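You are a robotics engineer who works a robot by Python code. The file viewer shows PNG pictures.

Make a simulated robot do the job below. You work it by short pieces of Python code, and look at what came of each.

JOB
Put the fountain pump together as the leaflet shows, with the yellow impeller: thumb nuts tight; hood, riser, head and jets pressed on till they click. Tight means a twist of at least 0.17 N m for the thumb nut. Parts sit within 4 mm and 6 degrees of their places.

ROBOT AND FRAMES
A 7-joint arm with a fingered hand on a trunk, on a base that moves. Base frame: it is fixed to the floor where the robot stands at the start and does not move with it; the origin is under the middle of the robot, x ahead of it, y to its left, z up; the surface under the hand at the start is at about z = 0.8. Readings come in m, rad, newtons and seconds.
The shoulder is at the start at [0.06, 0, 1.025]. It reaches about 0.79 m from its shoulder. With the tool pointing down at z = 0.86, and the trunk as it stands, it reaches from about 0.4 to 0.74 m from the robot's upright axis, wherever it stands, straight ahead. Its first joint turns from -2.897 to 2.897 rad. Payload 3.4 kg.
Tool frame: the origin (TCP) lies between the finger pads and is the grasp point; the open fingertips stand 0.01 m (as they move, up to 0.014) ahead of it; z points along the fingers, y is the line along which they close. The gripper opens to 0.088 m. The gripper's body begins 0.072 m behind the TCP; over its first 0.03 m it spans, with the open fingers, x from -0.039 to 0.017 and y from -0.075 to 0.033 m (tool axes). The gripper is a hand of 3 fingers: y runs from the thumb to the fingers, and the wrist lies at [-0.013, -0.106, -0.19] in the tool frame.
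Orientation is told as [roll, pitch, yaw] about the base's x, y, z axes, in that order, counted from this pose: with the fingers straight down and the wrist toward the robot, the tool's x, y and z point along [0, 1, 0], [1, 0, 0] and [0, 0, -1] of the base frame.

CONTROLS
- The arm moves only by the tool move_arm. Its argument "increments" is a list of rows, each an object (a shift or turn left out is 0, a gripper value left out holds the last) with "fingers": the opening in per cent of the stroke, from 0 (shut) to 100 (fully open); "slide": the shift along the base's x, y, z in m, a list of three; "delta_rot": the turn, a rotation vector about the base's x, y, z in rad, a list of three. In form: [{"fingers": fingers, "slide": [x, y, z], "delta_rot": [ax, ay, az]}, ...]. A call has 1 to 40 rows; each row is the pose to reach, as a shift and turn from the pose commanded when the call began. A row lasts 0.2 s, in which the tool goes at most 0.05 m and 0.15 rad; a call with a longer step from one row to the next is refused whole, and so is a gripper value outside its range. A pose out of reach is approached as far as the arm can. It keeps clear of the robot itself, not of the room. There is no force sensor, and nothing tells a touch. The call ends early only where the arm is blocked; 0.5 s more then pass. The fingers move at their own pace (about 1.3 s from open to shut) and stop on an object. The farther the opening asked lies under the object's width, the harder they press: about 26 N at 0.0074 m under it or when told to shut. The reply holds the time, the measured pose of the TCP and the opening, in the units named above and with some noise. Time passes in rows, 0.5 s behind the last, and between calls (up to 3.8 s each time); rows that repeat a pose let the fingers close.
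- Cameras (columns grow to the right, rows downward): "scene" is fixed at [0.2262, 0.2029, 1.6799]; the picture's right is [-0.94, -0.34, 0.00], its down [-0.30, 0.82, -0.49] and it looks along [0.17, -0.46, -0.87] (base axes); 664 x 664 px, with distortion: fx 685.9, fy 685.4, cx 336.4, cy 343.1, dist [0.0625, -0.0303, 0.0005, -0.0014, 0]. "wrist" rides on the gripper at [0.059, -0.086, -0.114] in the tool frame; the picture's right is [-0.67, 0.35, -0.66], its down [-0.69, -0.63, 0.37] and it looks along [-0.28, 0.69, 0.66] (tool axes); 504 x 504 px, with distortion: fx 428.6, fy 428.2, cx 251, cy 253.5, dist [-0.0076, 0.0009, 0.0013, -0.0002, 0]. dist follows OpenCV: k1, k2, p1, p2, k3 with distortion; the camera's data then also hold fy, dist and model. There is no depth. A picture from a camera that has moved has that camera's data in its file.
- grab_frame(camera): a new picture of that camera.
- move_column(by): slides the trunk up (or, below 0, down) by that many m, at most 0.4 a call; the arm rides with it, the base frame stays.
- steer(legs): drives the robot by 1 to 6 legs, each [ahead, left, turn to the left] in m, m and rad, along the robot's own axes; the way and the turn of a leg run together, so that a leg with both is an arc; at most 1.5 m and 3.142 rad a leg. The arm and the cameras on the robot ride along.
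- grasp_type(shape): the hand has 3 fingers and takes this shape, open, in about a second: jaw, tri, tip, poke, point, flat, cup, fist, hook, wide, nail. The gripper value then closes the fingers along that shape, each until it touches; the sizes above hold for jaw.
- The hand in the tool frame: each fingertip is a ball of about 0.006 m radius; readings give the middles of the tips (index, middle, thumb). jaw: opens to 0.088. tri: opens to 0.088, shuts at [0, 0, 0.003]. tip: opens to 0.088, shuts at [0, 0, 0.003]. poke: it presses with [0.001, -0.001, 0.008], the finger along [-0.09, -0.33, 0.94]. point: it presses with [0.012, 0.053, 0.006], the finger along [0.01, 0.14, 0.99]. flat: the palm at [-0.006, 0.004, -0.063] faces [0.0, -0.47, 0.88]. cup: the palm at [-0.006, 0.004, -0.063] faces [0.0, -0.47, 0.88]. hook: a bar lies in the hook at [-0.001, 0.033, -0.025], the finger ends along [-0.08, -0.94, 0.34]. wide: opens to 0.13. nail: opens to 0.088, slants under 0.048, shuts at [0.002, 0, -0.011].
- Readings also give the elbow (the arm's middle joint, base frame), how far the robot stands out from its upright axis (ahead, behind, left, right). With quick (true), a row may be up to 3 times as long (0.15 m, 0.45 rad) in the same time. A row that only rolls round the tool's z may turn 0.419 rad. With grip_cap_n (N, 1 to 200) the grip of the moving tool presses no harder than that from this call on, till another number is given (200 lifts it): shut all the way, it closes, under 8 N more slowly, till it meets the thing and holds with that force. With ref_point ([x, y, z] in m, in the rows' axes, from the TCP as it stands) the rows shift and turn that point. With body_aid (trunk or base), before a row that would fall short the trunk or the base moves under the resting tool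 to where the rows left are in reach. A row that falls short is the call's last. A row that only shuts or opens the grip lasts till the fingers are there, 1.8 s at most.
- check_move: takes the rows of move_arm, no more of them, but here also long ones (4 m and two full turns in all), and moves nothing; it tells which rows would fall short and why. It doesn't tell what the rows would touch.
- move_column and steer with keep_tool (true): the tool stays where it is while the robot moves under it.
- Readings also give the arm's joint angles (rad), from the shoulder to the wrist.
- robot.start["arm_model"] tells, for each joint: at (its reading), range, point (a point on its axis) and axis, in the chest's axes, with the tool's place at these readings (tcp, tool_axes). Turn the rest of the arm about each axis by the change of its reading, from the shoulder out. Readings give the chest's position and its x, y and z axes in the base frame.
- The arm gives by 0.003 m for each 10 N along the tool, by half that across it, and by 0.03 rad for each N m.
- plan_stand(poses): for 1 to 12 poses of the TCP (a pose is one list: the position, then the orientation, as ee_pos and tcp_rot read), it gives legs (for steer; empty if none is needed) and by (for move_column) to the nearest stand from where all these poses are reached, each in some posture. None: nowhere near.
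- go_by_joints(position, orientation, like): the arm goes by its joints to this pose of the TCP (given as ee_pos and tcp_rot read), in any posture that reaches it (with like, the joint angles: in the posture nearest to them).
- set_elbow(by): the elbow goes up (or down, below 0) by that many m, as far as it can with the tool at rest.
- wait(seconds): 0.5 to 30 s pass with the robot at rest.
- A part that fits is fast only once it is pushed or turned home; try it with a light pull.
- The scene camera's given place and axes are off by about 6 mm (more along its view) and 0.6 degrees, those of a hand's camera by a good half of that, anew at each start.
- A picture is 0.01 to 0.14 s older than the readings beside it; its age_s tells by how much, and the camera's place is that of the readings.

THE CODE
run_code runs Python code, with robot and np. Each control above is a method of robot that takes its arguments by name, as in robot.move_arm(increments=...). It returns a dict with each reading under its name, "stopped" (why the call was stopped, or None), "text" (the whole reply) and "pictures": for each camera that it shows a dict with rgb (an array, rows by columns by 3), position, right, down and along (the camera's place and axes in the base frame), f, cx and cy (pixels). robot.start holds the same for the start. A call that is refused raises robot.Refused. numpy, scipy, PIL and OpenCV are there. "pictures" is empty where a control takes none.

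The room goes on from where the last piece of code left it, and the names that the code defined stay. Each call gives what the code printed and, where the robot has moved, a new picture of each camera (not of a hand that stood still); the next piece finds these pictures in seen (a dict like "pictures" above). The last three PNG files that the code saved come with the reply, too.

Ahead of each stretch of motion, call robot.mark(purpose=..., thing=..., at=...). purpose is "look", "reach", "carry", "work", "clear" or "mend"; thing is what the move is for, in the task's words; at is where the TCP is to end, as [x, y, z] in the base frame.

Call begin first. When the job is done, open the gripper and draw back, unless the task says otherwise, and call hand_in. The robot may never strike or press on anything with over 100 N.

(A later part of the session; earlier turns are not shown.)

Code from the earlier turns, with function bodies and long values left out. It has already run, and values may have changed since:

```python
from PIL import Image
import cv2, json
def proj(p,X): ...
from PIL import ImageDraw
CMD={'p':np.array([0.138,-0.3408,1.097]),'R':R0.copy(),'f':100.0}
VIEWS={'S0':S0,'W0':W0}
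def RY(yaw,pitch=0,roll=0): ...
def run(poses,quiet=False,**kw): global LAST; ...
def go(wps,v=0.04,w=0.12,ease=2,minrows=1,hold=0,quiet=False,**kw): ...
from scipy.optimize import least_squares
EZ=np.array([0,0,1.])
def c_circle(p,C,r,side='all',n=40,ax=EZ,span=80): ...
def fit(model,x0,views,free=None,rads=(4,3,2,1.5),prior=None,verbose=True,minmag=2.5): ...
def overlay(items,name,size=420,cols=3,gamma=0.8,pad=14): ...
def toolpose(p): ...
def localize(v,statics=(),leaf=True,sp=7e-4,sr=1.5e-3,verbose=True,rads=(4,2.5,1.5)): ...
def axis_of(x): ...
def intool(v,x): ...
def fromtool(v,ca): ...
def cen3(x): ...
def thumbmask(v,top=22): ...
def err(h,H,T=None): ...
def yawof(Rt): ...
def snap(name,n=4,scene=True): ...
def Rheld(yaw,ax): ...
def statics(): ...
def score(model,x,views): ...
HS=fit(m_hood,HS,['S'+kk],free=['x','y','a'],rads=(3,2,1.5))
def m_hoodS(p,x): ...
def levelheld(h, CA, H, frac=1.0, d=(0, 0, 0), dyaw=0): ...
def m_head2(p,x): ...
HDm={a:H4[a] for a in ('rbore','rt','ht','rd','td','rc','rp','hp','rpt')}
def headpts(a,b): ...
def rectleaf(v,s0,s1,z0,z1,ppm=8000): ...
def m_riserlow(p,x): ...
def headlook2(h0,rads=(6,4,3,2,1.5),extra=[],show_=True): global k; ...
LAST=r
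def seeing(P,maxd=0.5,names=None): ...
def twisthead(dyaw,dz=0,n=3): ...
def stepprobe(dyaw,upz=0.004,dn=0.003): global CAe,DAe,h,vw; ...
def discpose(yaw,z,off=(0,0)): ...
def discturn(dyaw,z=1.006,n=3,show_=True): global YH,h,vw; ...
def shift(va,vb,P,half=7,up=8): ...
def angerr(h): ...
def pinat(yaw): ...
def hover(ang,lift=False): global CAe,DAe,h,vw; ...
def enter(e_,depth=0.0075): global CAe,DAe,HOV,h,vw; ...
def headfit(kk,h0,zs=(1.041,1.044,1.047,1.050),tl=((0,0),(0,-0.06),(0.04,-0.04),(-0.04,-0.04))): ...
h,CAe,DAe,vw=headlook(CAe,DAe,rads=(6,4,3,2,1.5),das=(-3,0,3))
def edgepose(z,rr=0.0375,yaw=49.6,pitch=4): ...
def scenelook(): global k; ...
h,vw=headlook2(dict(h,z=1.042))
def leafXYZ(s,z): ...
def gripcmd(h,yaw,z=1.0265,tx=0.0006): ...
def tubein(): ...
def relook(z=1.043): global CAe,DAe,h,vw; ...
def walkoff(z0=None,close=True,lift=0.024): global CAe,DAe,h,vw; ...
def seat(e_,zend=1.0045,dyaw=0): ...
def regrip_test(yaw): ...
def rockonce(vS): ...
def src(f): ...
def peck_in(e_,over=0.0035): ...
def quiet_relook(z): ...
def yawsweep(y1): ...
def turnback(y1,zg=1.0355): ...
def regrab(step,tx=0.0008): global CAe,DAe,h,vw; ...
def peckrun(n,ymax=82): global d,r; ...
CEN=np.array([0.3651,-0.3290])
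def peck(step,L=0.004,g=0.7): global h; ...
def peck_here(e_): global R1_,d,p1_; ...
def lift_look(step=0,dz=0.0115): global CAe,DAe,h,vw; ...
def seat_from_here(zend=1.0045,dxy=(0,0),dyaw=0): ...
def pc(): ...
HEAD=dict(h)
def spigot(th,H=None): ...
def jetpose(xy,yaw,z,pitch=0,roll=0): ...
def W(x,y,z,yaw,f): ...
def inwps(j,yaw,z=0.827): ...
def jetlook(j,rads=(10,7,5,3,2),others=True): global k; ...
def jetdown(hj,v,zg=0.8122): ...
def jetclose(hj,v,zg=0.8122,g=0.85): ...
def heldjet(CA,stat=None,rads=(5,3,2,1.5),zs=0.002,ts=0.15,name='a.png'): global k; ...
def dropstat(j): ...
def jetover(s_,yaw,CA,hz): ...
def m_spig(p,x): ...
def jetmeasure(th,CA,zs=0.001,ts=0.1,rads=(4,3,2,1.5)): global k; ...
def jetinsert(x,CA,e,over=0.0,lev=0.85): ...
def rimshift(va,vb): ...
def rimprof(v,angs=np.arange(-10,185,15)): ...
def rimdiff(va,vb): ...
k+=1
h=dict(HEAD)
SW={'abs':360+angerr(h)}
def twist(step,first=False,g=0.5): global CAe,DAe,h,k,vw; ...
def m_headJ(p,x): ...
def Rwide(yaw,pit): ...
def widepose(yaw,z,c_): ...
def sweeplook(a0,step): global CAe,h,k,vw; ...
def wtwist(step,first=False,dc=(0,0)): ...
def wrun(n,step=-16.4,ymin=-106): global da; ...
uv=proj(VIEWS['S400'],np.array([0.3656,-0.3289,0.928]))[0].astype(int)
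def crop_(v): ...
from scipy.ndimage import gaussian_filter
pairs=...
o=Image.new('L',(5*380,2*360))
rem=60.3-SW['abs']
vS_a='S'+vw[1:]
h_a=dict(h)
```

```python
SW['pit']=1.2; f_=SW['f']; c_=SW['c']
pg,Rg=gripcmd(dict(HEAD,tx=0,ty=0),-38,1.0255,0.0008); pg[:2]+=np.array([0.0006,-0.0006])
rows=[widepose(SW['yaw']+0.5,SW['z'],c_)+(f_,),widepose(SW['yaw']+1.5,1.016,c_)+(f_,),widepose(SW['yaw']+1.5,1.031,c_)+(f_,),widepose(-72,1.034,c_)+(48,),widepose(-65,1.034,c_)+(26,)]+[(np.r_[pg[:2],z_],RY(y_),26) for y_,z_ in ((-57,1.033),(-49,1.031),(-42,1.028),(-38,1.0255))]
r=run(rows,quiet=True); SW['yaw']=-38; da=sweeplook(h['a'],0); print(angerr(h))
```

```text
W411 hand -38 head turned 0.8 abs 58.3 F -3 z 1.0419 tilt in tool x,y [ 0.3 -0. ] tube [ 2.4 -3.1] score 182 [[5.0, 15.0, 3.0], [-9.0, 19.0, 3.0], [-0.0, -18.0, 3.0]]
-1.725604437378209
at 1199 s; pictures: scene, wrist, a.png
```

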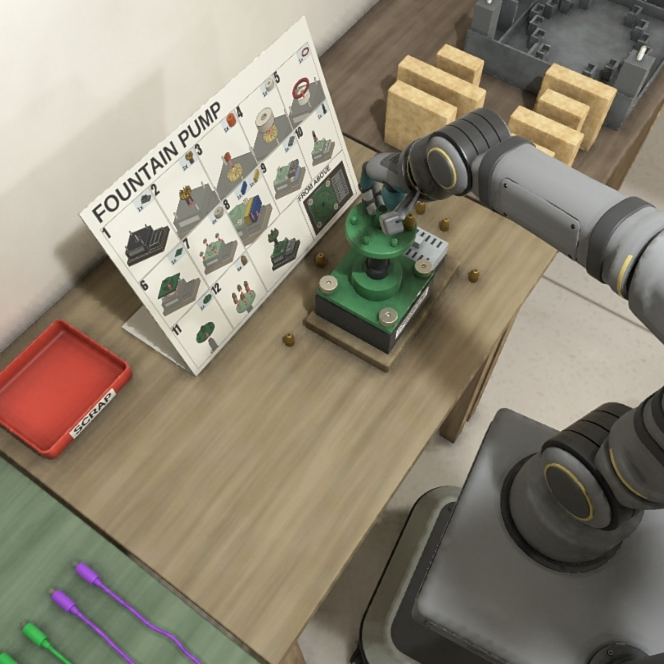

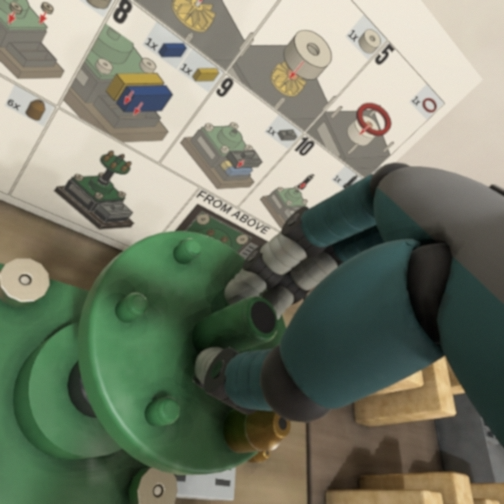

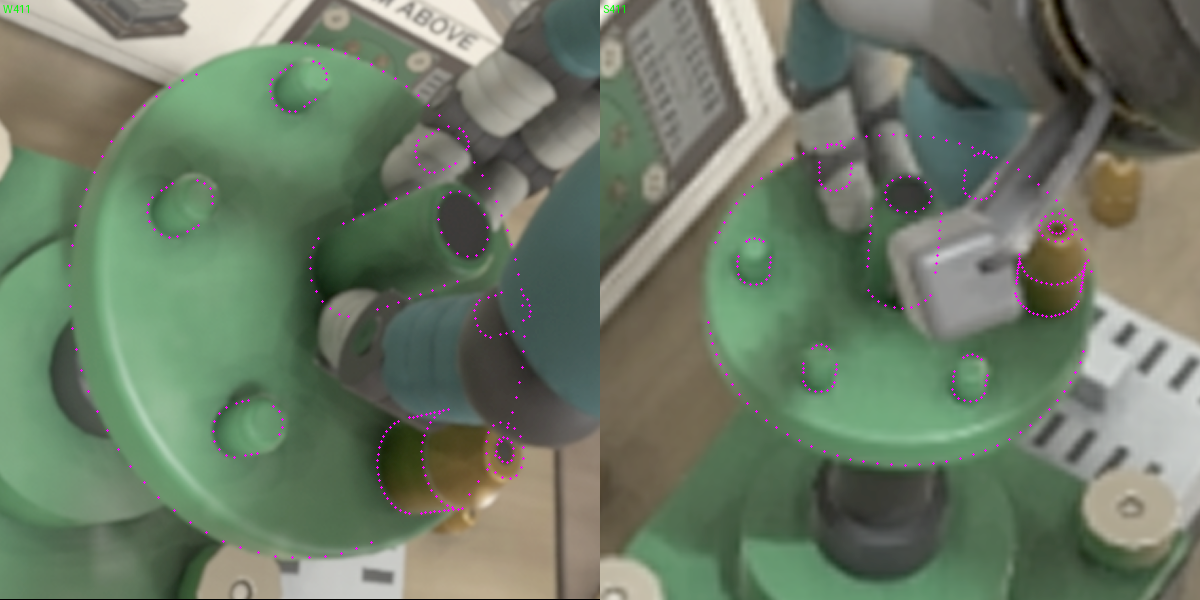

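```python
vS_b='S'+vw[1:]; h_b=dict(h); ti=tubein()/1000; Rc=CMD['R']; pg=CMD['p']+Rc@np.array([ti[0]-0.0008,ti[1]-0.0005,0])
r=run([(pg,Rc,26),(pg,Rc,0),(pg,Rc,0),(pg+EZ*0.002,Rc,0),(pg+EZ*0.0038,Rc,0)],quiet=True,grip_cap_n=11)
def freelook(zs=(1.040,1.043)):
    global h,k,vw,CAe
    kk=str(k); k+=1; snap(kk); vw='W'+kk; thumbmask(vw,22); p=VIEWS[vw]; M0=p['mask'].copy()
    hull=cv2.convexHull(np.clip(proj(p,np.array([cen3(h)-EZ*hh_+rr*np.array([np.cos(t),np.sin(t),0]) for hh_,rr in ((-0.005,0.01),(0.003,0.042),(0.047,0.048)) for t in np.linspace(0,6.28,20)])),-2000,2000).astype(np.int32)); cv2.fillConvexPoly(p['mask'],hull,1)
    localize(vw,statics()+[(m_hoodS,HS)],sp=5e-4,sr=1e-3); p['mask']=M0; vs=[vw,'S'+kk]; best=None
    for z_ in zs:
        x=dict(h,tx=0.,ty=0.,x=0.3653,y=-0.329,z=z_); pr={'z':(z_,0.003),'tx':(0,0.05),'ty':(0,0.05)}
        x=fit(m_headJ,x,vs,free=['x','y','z','tx','ty','a'],rads=(6,4,3,2,1.5),prior=pr,minmag=1.5,verbose=False); s=score(m_headJ,x,vs)
        if best is None or s>best[0]: best=(s,x)
    h=best[1]; CAe=intool(vw,h)
    print('F',round((LAST['ee_pos'][2]-CMD['p'][2])/0.0003),'top',np.round(cen3(h),4),'tilt',np.round(np.degrees([h['tx'],h['ty']]),1),'ang',round(angerr(h),1),'tube',tubein(),round(1000*CAe[0][2],1),'score',round(best[0]))
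    overlay([(vw,m_headJ,h),('S'+kk,m_headJ,h)],'a.png',size=700,gamma=0.7,pad=30)
freelook((1.041,1.044))
COLL=np.array([0.3656,-0.3209,0.922]); print('rim',rimdiff(vS_b,'S'+vw[1:])); print('riser collar',shift(vS_b,'S'+vw[1:],COLL,12,16))
```

```text
W412 leaf 90 edges 45 med 0.41 corr [-0.5  0.  -0.   0.3  0.9  1. ] sd [0.17 0.2  0.08] tool [ 0.3634 -0.3278  1.0271] tool-cmd mm [-1.5  0.1 -2.2] deg [0.43 0.04 0.07]
F -6 top [ 0.3653 -0.3274  1.0424] tilt [0.3 0.7] ang -2.0 tube [1.3 1.3] -15.2 score 173
rim [ 0.   0.   0.2  0.  -0.1  0.1 -0.1 -0.1 -0.2 -0.1 -0.1 -0.1 -0.1]
riser collar (array([0., 0.]), 0.998)
at 1201 s; pictures: scene, wrist, a.png
```

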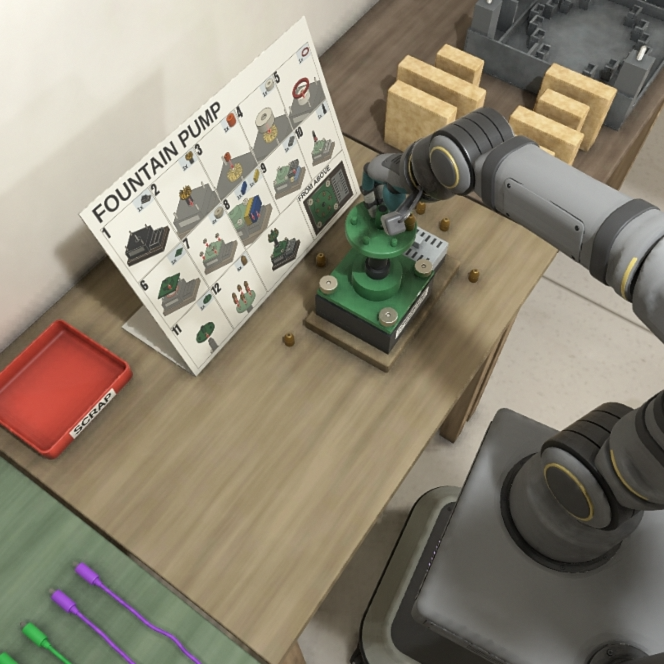

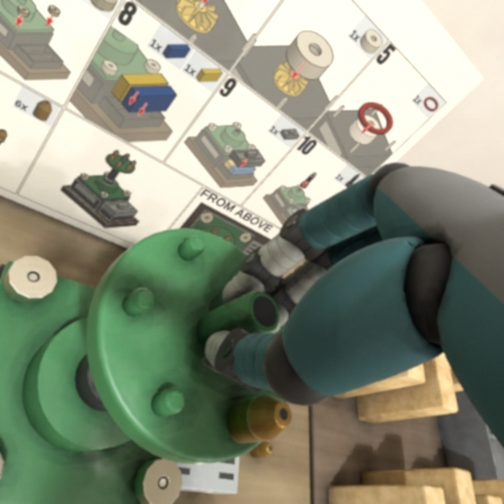

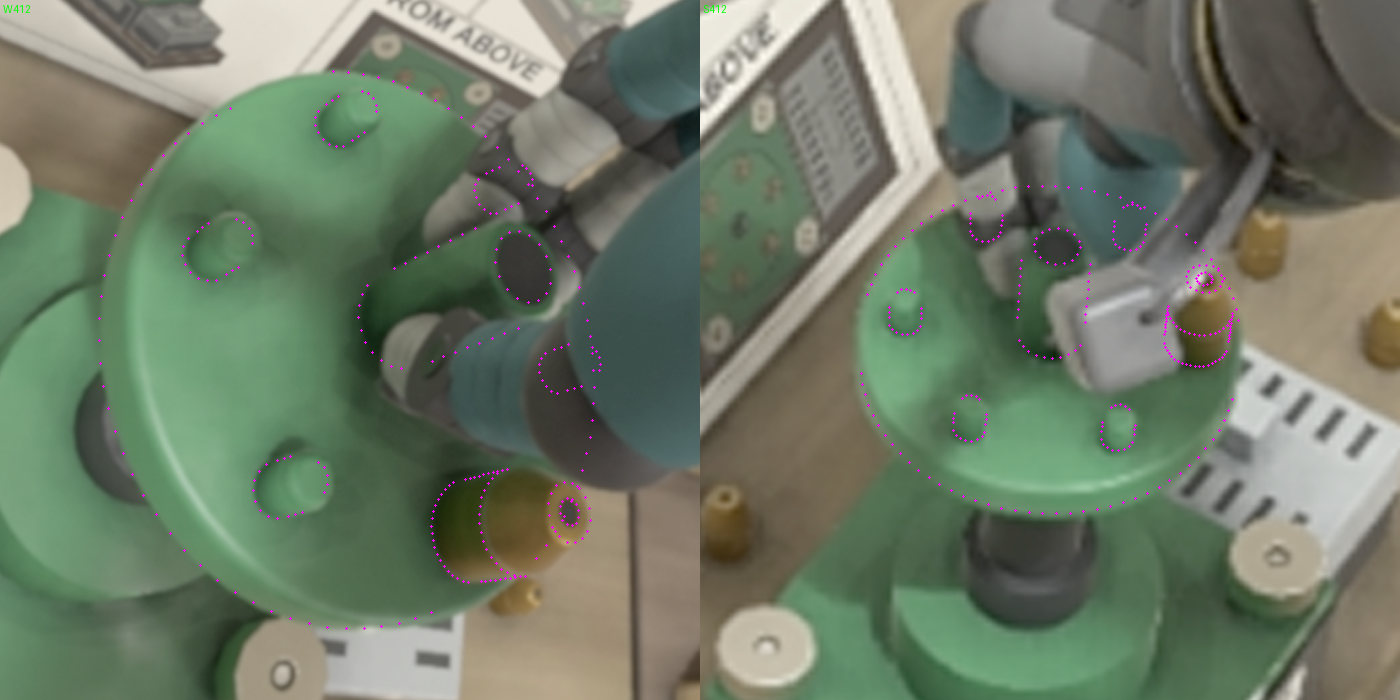

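```python
print(np.arange(-10,185,15))
for va,vb in (('S409','S410'),('S409','S411'),('S410','S411'),('S381','S411'),('S381','S412'),('S381','S409'),('S381','S404'),('S381','S402'),('S381','S401'),('S381','S400'),('S381','S393'),('S381','S390')): print(va,vb,rimdiff(va,vb),shift(va,vb,COLL,12,16))
```

```text
[-10   5  20  35  50  65  80  95 110 125 140 155 170]
S409 S410 [ 1.8  0.1 -0.1  0.3  0.9 -0.4  0.4  0.6  0.5  0.4  0.4  0.   0.1] (array([-0.12, -0.12]), 0.951)
S409 S411 [-0.9 -1.5  2.   0.3 -0.5 -0.1  2.   0.   0.2  2.  -1.7  0.   0.5] (array([ 0.25, -0.31]), 0.68)
S410 S411 [-2.  -1.5 -2.   0.1 -0.9 -0.2  2.  -0.5 -0.3  2.  -2.   0.   0.5] (array([ 0.38, -0.19]), 0.772)
S381 S411 [ 0.2 -0.5  1.9 -0.2  0.5  0.   0.   0.1  0.1  2.  -1.8 -0.1  0.5] (array([0., 0.]), 0.987)
S381 S412 [ 0.2 -0.5  1.9 -0.2  0.3  0.1 -0.1  0.  -0.1  2.   2.  -0.1  0.5] (array([-0.06, -0.06]), 0.987)
S381 S409 [ 2.   2.   2.   2.   1.2  0.9  2.   0.   0.  -1.7 -0.1 -0.1 -0.1] (array([-0.81,  0.62]), 0.768)
S381 S404 [-0.9  2.  -0.4 -0.5 -0.2  0.  -0.3 -0.3 -0.6  1.8 -2.  -0.4 -0.3] (array([-0.12, -0.06]), 0.993)
S381 S402 [-1.1  1.4 -2.   2.  -0.1  0.3  0.2  0.  -0.2  1.5 -2.  -0.8 -0.3] (array([-0.06, -0.06]), 0.995)
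S381 S401 [ 1.6  2.   1.8  2.   1.   0.4  0.4  0.3  0.1  2.   2.  -0.8 -0.1] (array([-0.06,  0.  ]), 0.993)
S381 S400 [ 2.   1.5  2.   2.   1.   0.   0.   0.   0.   2.   2.  -0.6  0.2] (array([0., 0.]), 0.995)
S381 S393 [ 1.8  2.   1.  -0.2 -0.3 -0.1 -0.1 -0.2 -0.4  2.  -0.1 -0.3  0.2] (array([-0.06, -0.06]), 0.996)
S381 S390 [-1.6  0.5 -2.   2.  -0.5  0.   0.   0.   0.   1.6 -1.8 -0.7  0.1] (array([0., 0.]), 0.998)
at 1201 s; pictures: none, as the robot has not moved
```

```python
Rc=CMD['R']; cc=CMD['p']+EZ*0.0012
rows=[(cc+Rc@np.array([0.0022*np.cos(a_),0.0042*np.sin(a_),0]),Rc,0) for a_ in np.radians([-30,30,90,150,210,250,250])]
r=run(rows,quiet=True); freelook((1.041,1.044)); print('rim loaded',rimdiff(vS_b,'S'+vw[1:]),shift(vS_b,'S'+vw[1:],COLL,12,16))
r=run([(cc-EZ*0.003,Rc,0),(cc-EZ*0.003,Rc,26)],quiet=True); freelook((1.041,1.044)); print('rim free',rimdiff(vS_b,'S'+vw[1:]),shift(vS_b,'S'+vw[1:],COLL,12,16))
```

```text
W413 leaf 90 edges 48 med 0.37 corr [ 0.9 -0.2  0.2  0.6  0.1 -0.3] sd [0.17 0.2  0.08] tool [ 0.3616 -0.3274  1.028 ] tool-cmd mm [ 0.4 -1.3 -2.5] deg [ 0.23 -0.14  0.03]
F -8 top [ 0.3636 -0.3264  1.0428] tilt [-1.5  1.5] ang -2.1 tube [1.9 1.6] -14.8 score 176
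rim loaded [ 0.  -0.7 -0.8 -0.3 -0.5  0.2 -0.1  0.2  0.3  0.6  0.8 -0.6  0.6] (array([0.06, 0.06]), 0.994)
W414 leaf 90 edges 43 med 0.35 corr [0.5 0.1 0.5 0.5 0.7 0.5] sd [0.17 0.21 0.09] tool [ 0.3642 -0.3271  1.0259] tool-cmd mm [-0.7  0.8 -1.6] deg [ 0.31 -0.09  0.04]
F -5 top [ 0.3644 -0.3268  1.0428] tilt [-0.9  0.9] ang -2.0 tube [0.3 0.4] -17.0 score 185
rim free [-0.1 -0.4 -0.5  0.  -0.4  0.1 -0.1  0.   0.1  0.2  0.2  0.   0. ] (array([0., 0.]), 0.999)
at 1204 s; pictures: scene, wrist, a.png
```

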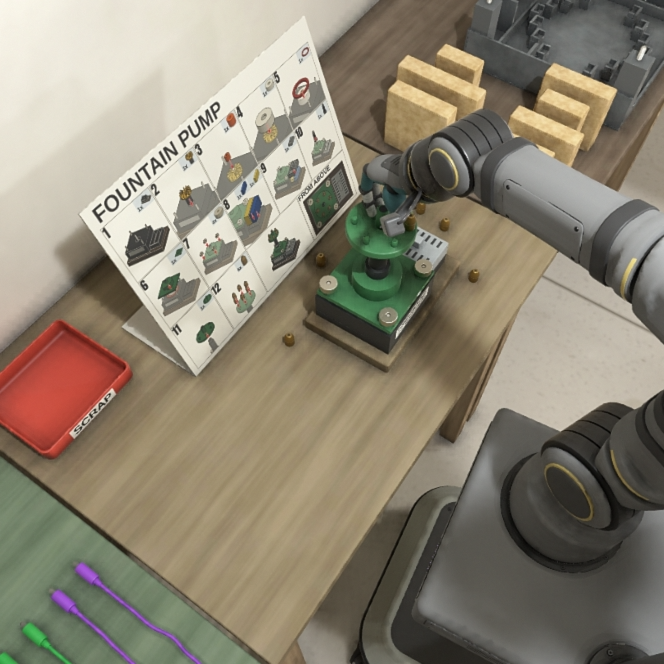

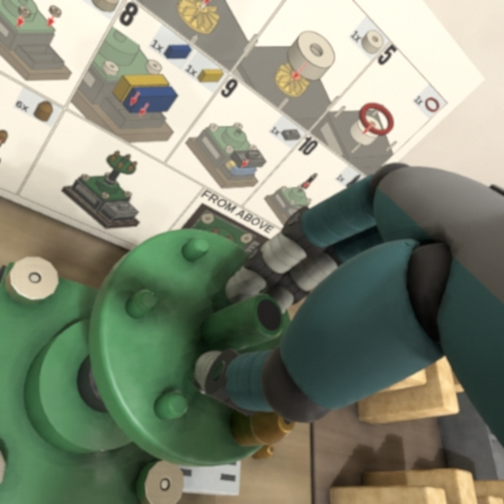

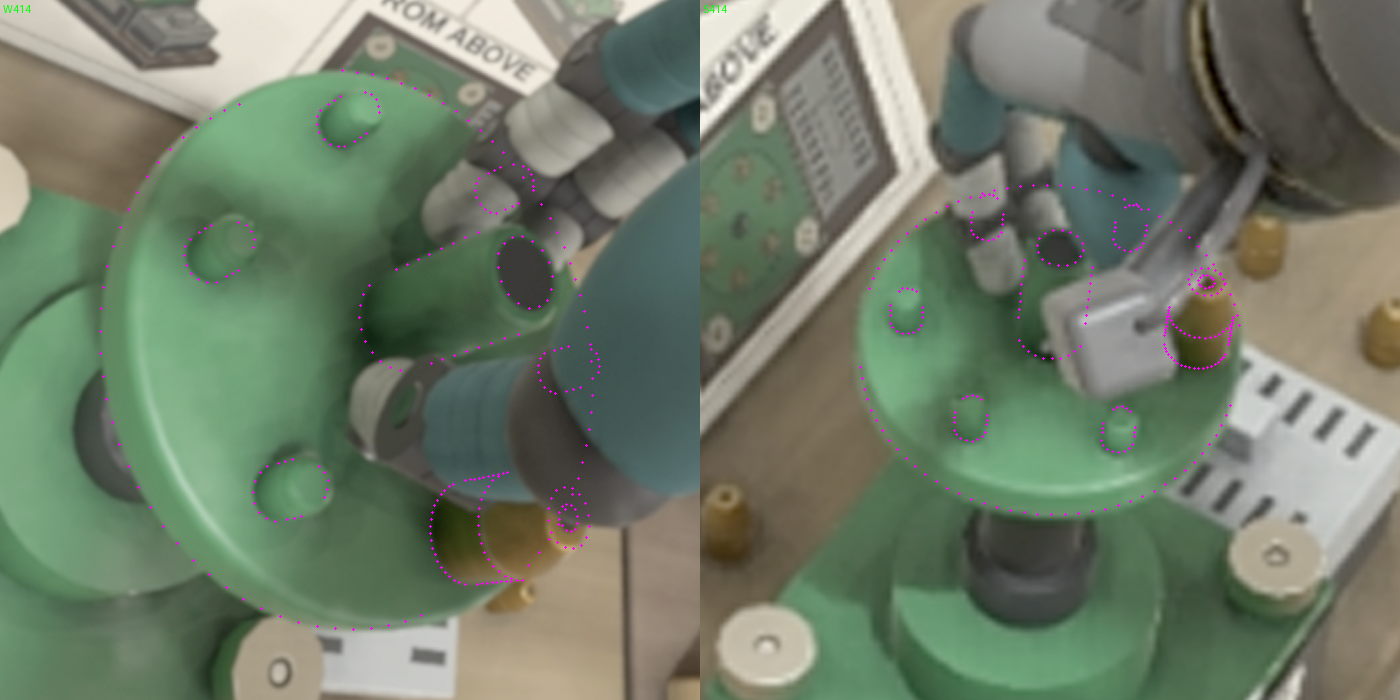

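```python
from scipy.ndimage import map_coordinates
def collar_edge(v,z=0.9145,r0=0.0167):
    p=VIEWS[v]; g=p['rgb'].astype(np.float32); G_=gaussian_filter(g[...,1],0.6); c_=np.array([0.3656,-0.3289,z]); cam=np.array(p['position']); az=np.arctan2(cam[1]-c_[1],cam[0]-c_[0])
    A_=az+np.radians(np.arange(-62,62.1,1.0)); rr=np.linspace(-0.002,0.002,81); out=[]
    for a_ in A_:
        P_=c_+(r0+rr)[:,None]*np.array([np.cos(a_),np.sin(a_),0]); q_=proj(p,P_); pr=map_coordinates(G_,[q_[:,1],q_[:,0]],order=3); gr=np.gradient(pr); i=np.argmax(gr[8:-8])+8; w=np.clip(gr[i-8:i+9],0,None)**2; out.append((w*rr[i-8:i+9]).sum()/w.sum())
    out=np.array(out); x_=np.linspace(-1,1,len(out)); res=out-np.polyval(np.polyfit(x_,out,4),x_); return A_,res
Ns=np.arange(12,50)
for v in ['W379','W388','W390','W391','W392','W393','W394','W395','W396','W400','W401','W402','W403','W404','W405','W406','W407','W411','W414']:
    A_,res=collar_edge(v); sp=np.array([(res*np.exp(-1j*N_*A_)).mean()*2 for N_ in Ns]); i=np.argmax(abs(sp))
    print(v,'rms um',round(1e6*res.std()),'best N',Ns[i],round(1e6*abs(sp[i])),[(N_,round(1e6*abs(sp[N_-12])),round(np.degrees(np.angle(sp[N_-12])))) for N_ in (20,24,28,32)])
```

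```text
W379 rms um 217 best N 14 123 [(20, 76, -15), (24, 39, 76), (28, 11, 106), (32, 11, -39)]
W388 rms um 66 best N 24 51 [(20, 18, 93), (24, 51, 152), (28, 22, -159), (32, 18, -89)]
W390 rms um 49 best N 23 38 [(20, 14, -180), (24, 30, 153), (28, 10, 81), (32, 11, 175)]
W391 rms um 39 best N 24 36 [(20, 20, 29), (24, 36, -126), (28, 7, 50), (32, 7, -126)]
W392 rms um 40 best N 23 38 [(20, 10, 4), (24, 36, -34), (28, 6, -142), (32, 3, -144)]
W393 rms um 40 best N 24 42 [(20, 16, 120), (24, 42, 51), (28, 10, -6), (32, 9, -23)]
W394 rms um 55 best N 23 48 [(20, 6, -114), (24, 47, 156), (28, 13, -124), (32, 11, -98)]
W395 rms um 44 best N 24 50 [(20, 10, -166), (24, 50, -109), (28, 17, -17), (32, 3, 79)]
W396 rms um 207 best N 20 115 [(20, 115, 4), (24, 43, 164), (28, 61, -8), (32, 44, 163)]
W400 rms um 151 best N 16 81 [(20, 69, 4), (24, 51, -15), (28, 36, 19), (32, 38, 41)]
W401 rms um 63 best N 22 52 [(20, 34, -169), (24, 31, -18), (28, 12, 150), (32, 5, -142)]
W402 rms um 45 best N 24 41 [(20, 9, -86), (24, 41, 78), (28, 10, -110), (32, 4, -6)]
W403 rms um 40 best N 24 36 [(20, 10, 57), (24, 36, 154), (28, 10, -36), (32, 7, 79)]
W404 rms um 38 best N 24 44 [(20, 14, -33), (24, 44, -134), (28, 9, 154), (32, 5, 0)]
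W405 rms um 49 best N 24 54 [(20, 10, 4), (24, 54, -51), (28, 21, -50), (32, 4, -52)]
W406 rms um 41 best N 24 35 [(20, 14, 42), (24, 35, 51), (28, 8, 122), (32, 11, 84)]
W407 rms um 60 best N 23 56 [(20, 28, -107), (24, 44, 103), (28, 5, 47), (32, 7, 63)]
W411 rms um 42 best N 24 36 [(20, 10, 173), (24, 36, -30), (28, 10, 27), (32, 8, -108)]
W414 rms um 44 best N 23 43 [(20, 8, 93), (24, 40, -14), (28, 12, 73), (32, 9, -140)]
at 1204 s; pictures: none, as the robot has not moved
```

```python
def collar_phase(v,z=0.9145,r0=0.0167):
    p=VIEWS[v]; G_=gaussian_filter(p['rgb'].astype(np.float32)[...,1],0.6); c_=np.array([0.3656,-0.3289,z]); cam=np.array(p['position'])
    for it in range(3):
        az=np.arctan2(cam[1]-c_[1],cam[0]-c_[0]); A_=az+np.radians(np.arange(-60,60,1.0)); rr=np.linspace(-0.002,0.002,81)
        U_=np.c_[np.cos(A_),np.sin(A_),0*A_]; P_=c_+(r0+rr)[None,:,None]*U_[:,None,:]; q_=proj(p,P_.reshape(-1,3)); pr=map_coordinates(G_,[q_[:,1],q_[:,0]],order=3).reshape(len(A_),-1); gr=np.gradient(pr,axis=1); out=[]
        for g_ in gr:
            i=np.argmax(g_[8:-8])+8; w=np.clip(g_[i-8:i+9],0,None)**2+1e-9; out.append((w*rr[i-8:i+9]).sum()/w.sum())
        out=np.array(out); s_=least_squares(lambda y:(out-U_[:,:2]@y)*1e4,[0,0],loss='cauchy'); c_=c_+np.r_[s_.x,0]
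    x_=np.linspace(-1,1,len(out)); B_=np.c_[np.vander(x_,5),np.cos(24*A_),np.sin(24*A_)]; s_=least_squares(lambda y:(out*1e6-B_@y)/30,np.zeros(7),loss='cauchy'); a_,b_=s_.x[-2:]
    return (np.degrees(np.arctan2(b_,a_))/24)%15,np.hypot(a_,b_),np.median(abs(s_.fun))*30
row=[]
for i in list(range(253,256))+list(range(258,415)):
    v='W%d'%i
    if v not in VIEWS: continue
    try: th,am,ns=collar_phase(v)
    except Exception as e: continue
    if am>25 and ns<0.45*am: row.append('%d(%d):%.1f'%(i,round(np.degrees(VIEWS[v]['rd']['tcp_rot'][2])),th))
print(' '.join(row))
```

```text
254(2):9.8 261(5):10.2 263(5):10.3 264(5):10.0 266(11):11.7 268(11):10.1 270(11):8.9 271(11):10.0 273(11):10.2 275(11):10.0 276(11):9.1 277(11):9.2 279(13):9.4 281(23):9.5 287(75):9.7 290(49):4.1 291(35):12.9 292(21):5.9 294(-7):6.9 295(-21):1.9 296(-35):13.0 297(-47):7.8 299(10):6.8 301(10):7.2 306(33):7.9 308(44):7.3 310(55):6.6 311(63):7.6 328(40):7.1 336(47):6.6 340(33):8.2 341(33):7.0 344(67):7.0 352(-43):7.0 353(-32):7.1 355(-7):7.1 356(4):7.2 358(28):7.7 365(64):7.4 369(5):6.3 373(15):6.7 374(28):6.9 384(50):7.5 385(50):7.1 387(50):7.9 395(-31):4.3 401(65):14.0 404(9):4.7 405(-9):1.7 411(-38):0.7 412(-38):14.8
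at 1204 s; pictures: none, as the robot has not moved
```

```python
def m_gap(p,x):
    c=np.array([x['x'],x['y'],x['zd']]); c2=np.array([x['x']+x['dx'],x['y']+x['dy'],x['zd']+x['gap']])
    return [c_circle(p,c,x['rd'],'near',n=50,span=80),c_circle(p,c2,x['rb'],'near',n=40,span=62)]
res=[]
for i in (253,254,255,258,263,270,275,281,290,292,295,297,306,310,336,341,352,355,356,358,365,373,384,391,393,395,404,405,411,414):
    v='W%d'%i; p=VIEWS[v]; M0=p.get('mask'); p['mask']=np.zeros((504,504),np.uint8)
    x=dict(x=0.3656,y=-0.329,zd=0.914,rd=0.0344,rb=0.0167,dx=0.,dy=0.,gap=0.0045 if i==253 else 0.)
    x=fit(m_gap,x,[v],free=['x','y','gap'],rads=(5,3,2,1.5),minmag=0.8,verbose=False); s=score(m_gap,x,[v]); p['mask']=M0
    res.append((i,round(np.degrees(p['rd']['tcp_rot'][2])),round(1000*x['gap'],2),round(s)))
    if i in (254,355,404): globals()['xg%d'%i]=x
print(res)
overlay([('W254',m_gap,xg254),('W355',m_gap,xg355),('W404',m_gap,xg404)],'a.png',size=640,gamma=0.6)
```

```text
[(253, 2, np.float64(4.53), 50), (254, 2, np.float64(0.12), 72), (255, 2, np.float64(0.12), 71), (258, 6, np.float64(0.2), 78), (263, 5, np.float64(0.15), 80), (270, 11, np.float64(0.17), 78), (275, 11, np.float64(0.17), 76), (281, 23, np.float64(0.12), 77), (290, 49, np.float64(0.05), 76), (292, 21, np.float64(0.26), 75), (295, -21, np.float64(0.28), 77), (297, -47, np.float64(0.33), 68), (306, 33, np.float64(0.1), 78), (310, 55, np.float64(0.16), 72), (336, 47, np.float64(0.06), 73), (341, 33, np.float64(0.13), 78), (352, -43, np.float64(0.33), 71), (355, -7, np.float64(0.14), 76), (356, 4, np.float64(0.08), 80), (358, 28, np.float64(0.13), 75), (365, 64, np.float64(0.06), 72), (373, 15, np.float64(0.22), 77), (384, 50, np.float64(0.14), 68), (391, 34, np.float64(0.11), 78), (393, 2, np.float64(0.3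), 74), (395, -31, np.float64(0.35), 75), (404, 9, np.float64(0.23), 77), (405, -9, np.float64(0.19), 74), (411, -38, np.float64(0.3), 76), (414, -38, np.float64(0.29), 75)]
at 1204 s; pictures: a.png
```

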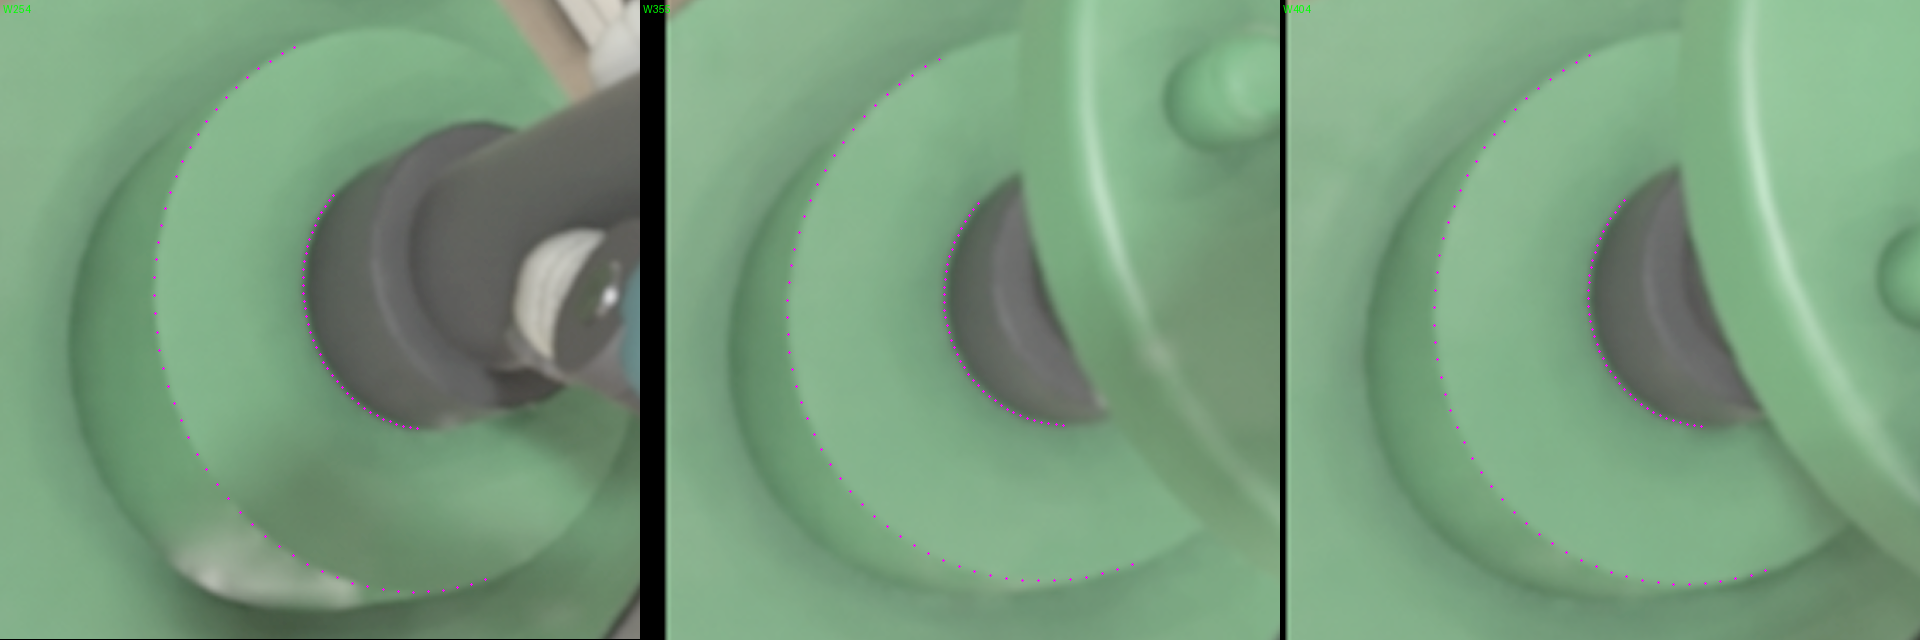

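```python
robot.mark(purpose='mend',thing='head (lift it well clear)',at=[0.365,-0.329,1.14])
def walk2(N_=18,rise=0.0105,close=True):
    Rc=CMD['R']; ti=tubein()/1000; cc=CMD['p']+Rc@np.array([ti[0]-0.0004,ti[1]-0.0008,0])-np.r_[(cen3(h)-0.056*axis_of(h))[:2]*0,0]; cc[:2]-=0.04*np.array([h['tx'],h['ty']])*0.5
    rows=[(cc,Rc,0),(cc,Rc,0)] if close else []
    for i in range(N_):
        a_=2*np.pi*(i+0.5)/6; s_=min(1,(i+1)/2,(N_-i)/2)
        rows.append((cc+s_*(Rc@np.array([0.0022*np.cos(a_),0.004*np.sin(a_),0]))+EZ*(0.0032+rise*(i+1)/N_),Rc,0))
    r=run(rows,quiet=True,grip_cap_n=13); F_=(r['ee_pos'][2]-CMD['p'][2])/0.0003; print('walk F',round(F_,1),r['fingertips']); return F_
F_=walk2(); freelook((1.044,1.048,1.052,1.055))
```

```text
walk F -2.3 [[0.0035, 0.0116, 0.004], [-0.0104, 0.0084, 0.003], [0.0003, -0.0093, 0.0021]]
W415 leaf 90 edges 40 med 0.45 corr [ 0.4  0.3 -0.1  0.5  0.9  0.6] sd [0.18 0.21 0.08] tool [ 0.3625 -0.3256  1.0405] tool-cmd mm [-2.1  1.1 -0.7] deg [ 0.3  -0.06  0.04]
F -2 top [ 0.3625 -0.3256  1.056 ] tilt [ 0.1 -0. ] ang -5.8 tube [ 0. -0.] -15.5 score 182
at 1210 s; pictures: scene, wrist, a.png
```

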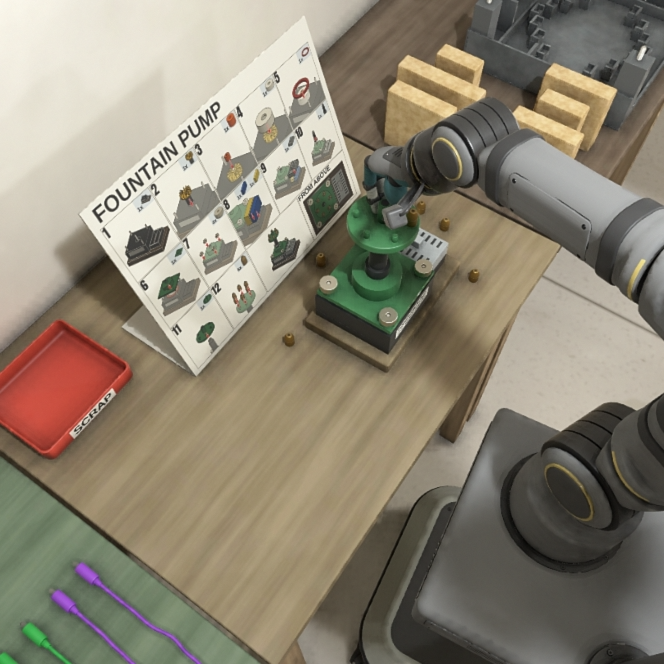

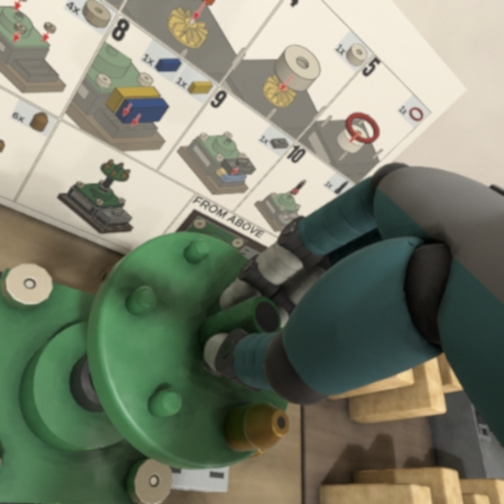

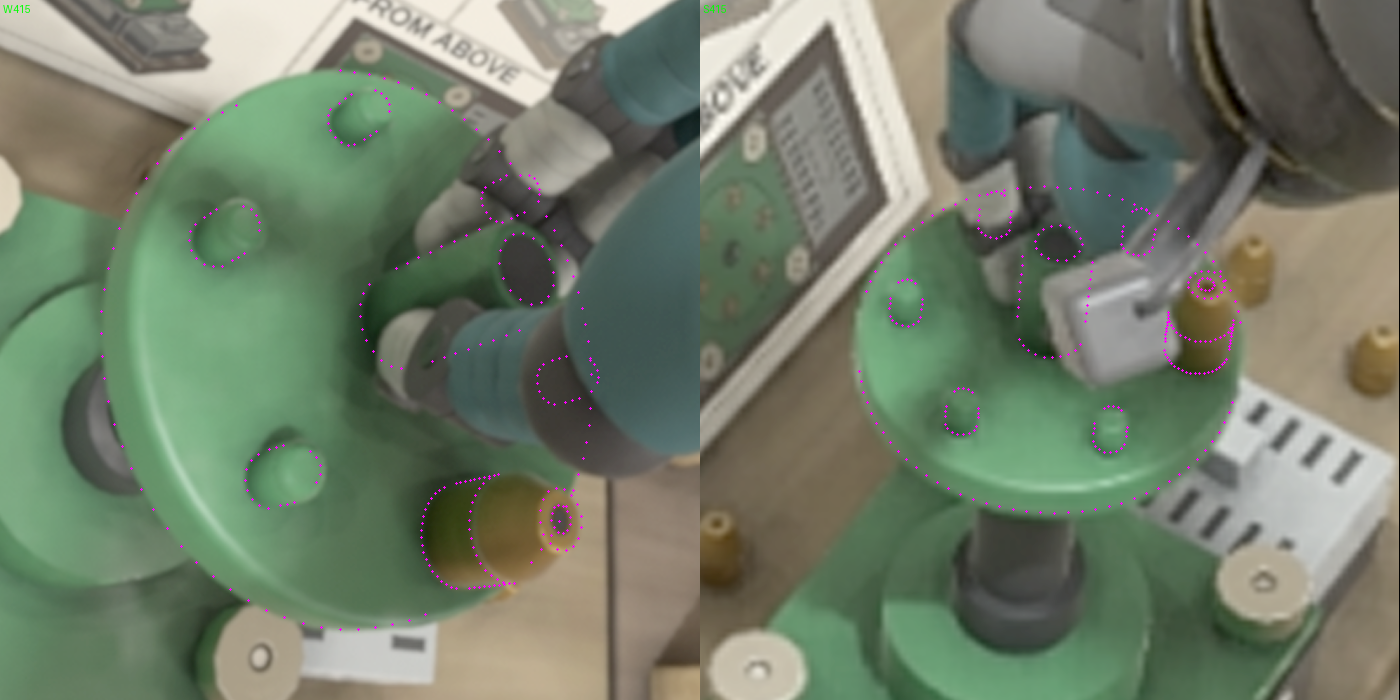

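```python
CAe=intool(vw,h); DAe=h['a']-yawof(toolpose(VIEWS[vw])[1]); dy=60-angerr(h); y0=np.degrees(yawof(CMD['R']))
R1_=Rheld(y0+dy,CAe[1]); p1_=np.r_[CEN,0.9974+0.0045]-R1_@(CAe[0]-0.056*CAe[1])-np.array([-0.0012,0.0008,-0.001]); print(p1_,y0+dy)
p0_=CMD['p'].copy()
r=go([(p0_+EZ*0.02,CMD['R'],0),(np.r_[p0_[:2],1.165],Rheld(y0+dy*0.5,CAe[1]),0),(p1_+EZ*0.02,R1_,0),(p1_,R1_,0)],v=0.03,w=0.13,ease=2,quiet=True,grip_cap_n=11)
def headlookJ(CA,DA,rads=(6,4,3,2,1.5),das=(-3,0,3)):
    global k
    kk=str(k); k+=1; snap(kk); v='W'+kk; thumbmask(v,22); p=VIEWS[v]; M0=p['mask'].copy()
    x=dict(HDm,**fromtool(v,CA)); hull=cv2.convexHull(np.clip(proj(p,np.array([cen3(x)-axis_of(x)*hh+rr*np.array([np.cos(t),np.sin(t),0]) for hh,rr in ((0,0.01),(0.008,0.042),(0.043,0.048)) for t in np.linspace(0,6.28,20)])),-2000,2000).astype(np.int32)); cv2.fillConvexPoly(p['mask'],hull,1)
    localize(v,statics()+[(m_hoodS,HS)],sp=5e-4,sr=1e-3); p['mask']=M0; t,Rt=toolpose(p); best=None; vs=[v,'S'+kk]
    for d_ in das:
        x=dict(HDm,**fromtool(v,CA)); x['a']=yawof(Rt)+DA+np.radians(d_); pr={'z':(x['z'],0.0005),'tx':(x['tx'],0.03),'ty':(x['ty'],0.03)}
        x=fit(m_headJ,x,vs,free=['x','y','z','tx','ty','a'],rads=rads,prior=pr,minmag=1.5,verbose=False); s=score(m_headJ,x,vs)
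        if best is None or s>best[0]: best=(s,x)
    h=best[1]; CA=intool(v,h); DA=h['a']-yawof(Rt); print('score',round(best[0]),'in tool',np.round(1000*CA[0],1),np.round(CA[1],3),'angle err',round(angerr(h),2))
    overlay([(v,m_headJ,h),('S'+kk,m_headJ,h)],'a.png',size=700,gamma=0.7,pad=20); return h,CA,DA,v
h,CAe,DAe,vw=headlookJ(CAe,DAe); e_=err(h,0.056,np.r_[CEN,0.9974])
```

```text
[ 0.3663 -0.3298  1.0434] 27.805453194046365
W416 leaf 90 edges 83 med 0.38 corr [ 1.2 -0.   0.8 -0.4 -0.4 -0.1] sd [0.19 0.16 0.08] tool [ 0.3629 -0.3297  1.044 ] tool-cmd mm [-3.4  0.1  0.6] deg [0.23 0.04 0.13]
score 175 in tool [  0.3   0.5 -14.8] [-0.01   0.021 -1.   ] angle err 3.02
top err mm [-1.82 -0.29] z 1.0587 | bottom err mm [-3.29  0.14] z 1.0028 tilt deg [ 1.5 -0.4]
at 1213 s; pictures: scene, wrist, a.png
```

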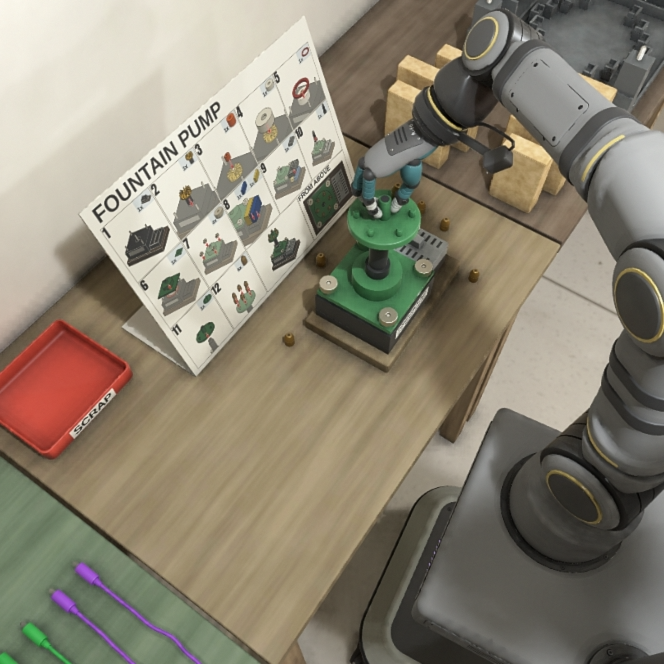

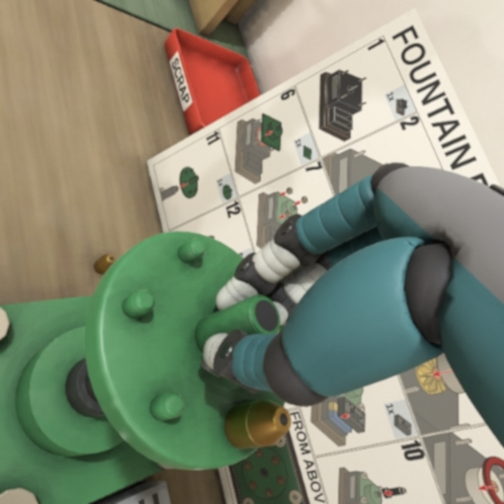

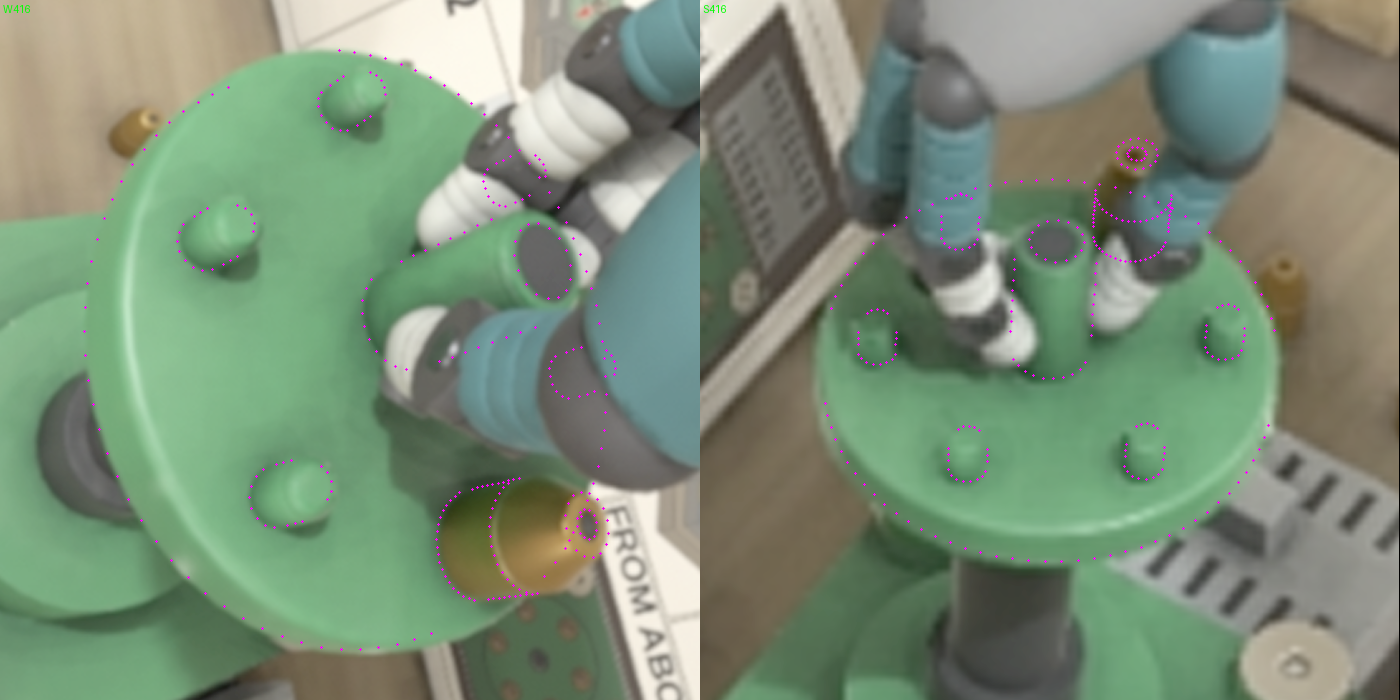

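```python
robot.mark(purpose='work',thing='head (press home)',at=[0.365,-0.329,1.022])
p1_,R1_=levelheld(h,CAe,0.056,1.0,d=(-e_[0]*0.8,-e_[1]*0.8,0.0038-e_[2]),dyaw=-angerr(h))
r=go([(p1_,R1_,0)],v=0.006,w=0.08,minrows=2,quiet=True)
h,CAe,DAe,vw=headlookJ(CAe,DAe); e_=err(h,0.056,np.r_[CEN,0.9974])
```

```text
W417 leaf 90 edges 120 med 0.32 corr [ 0.9  0.9 -0.4 -2.3  1.7  0.4] sd [0.19 0.17 0.08] tool [ 0.3649 -0.3294  1.0413] tool-cmd mm [-3.   0.3 -0.6] deg [0.35 0.29 0.08]
score 186 in tool [  0.4   0.5 -14.8] [-0.012  0.023 -1.   ] angle err -1.36
top err mm [-0.24  0.18] z 1.0561 | bottom err mm [-0.65  0.42] z 1.0001 tilt deg [ 0.4 -0.2]
at 1214 s; pictures: scene, wrist, a.png
```

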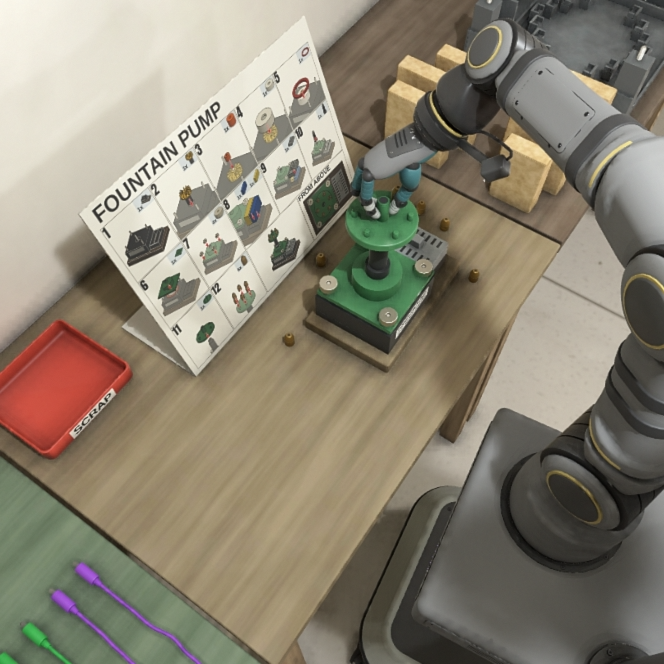

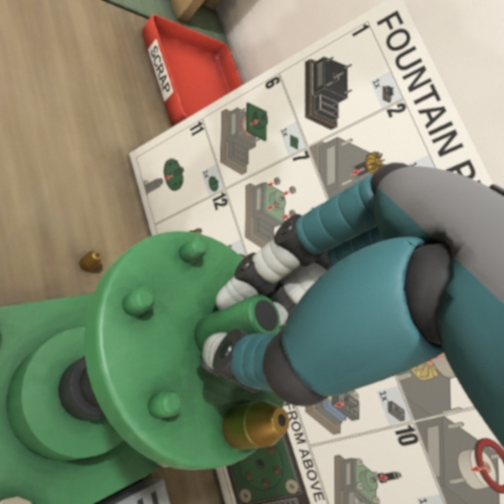

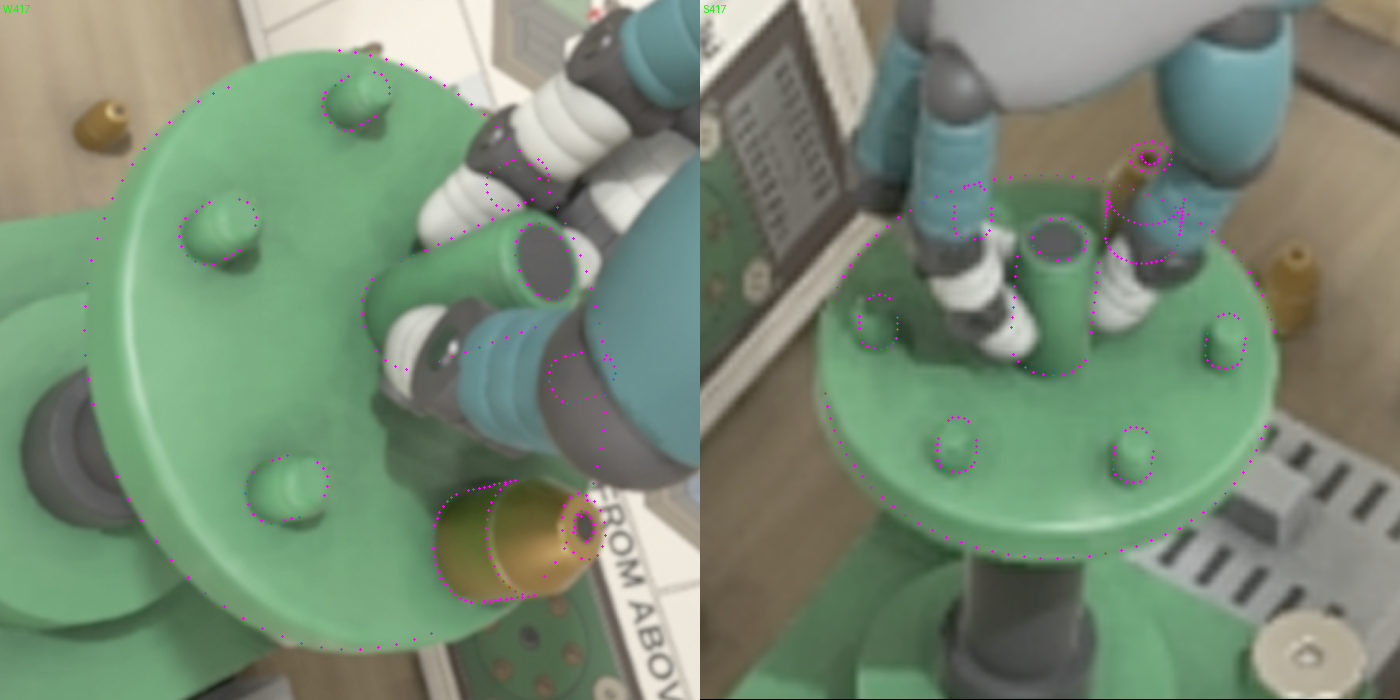

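```python
p1_,R1_=levelheld(h,CAe,0.056,0.7,d=(-e_[0]*0.4,-e_[1]*0.6,0),dyaw=1.0); z1=e_[2]
r=run([(p1_-EZ*z_,R1_,0) for z_ in (0.001,z1,z1+0.003,z1+0.006,z1+0.0088)],quiet=True)
freelook((1.044,1.048)); print('depth',round(1000*(0.9974-(h['z']-0.056)),1),'bot',np.round(1000*((cen3(h)-0.056*axis_of(h))[:2]-CEN),1))
```

```text
W418 leaf 90 edges 123 med 0.35 corr [ 0.6 -0.4  0.4 -1.2  1.   0.2] sd [0.18 0.15 0.08] tool [ 0.366  -0.3306  1.0323] tool-cmd mm [-2.  -0.8  2. ] deg [-0.12  0.2  -0.09]
F 5 top [ 0.3667 -0.3307  1.0477] tilt [ 1.7 -1.3] ang -0.9 tube [0.3 0.3] -15.4 score 179
depth 5.7 bot [-0.  -0.4]
at 1215 s; pictures: scene, wrist, a.png
```

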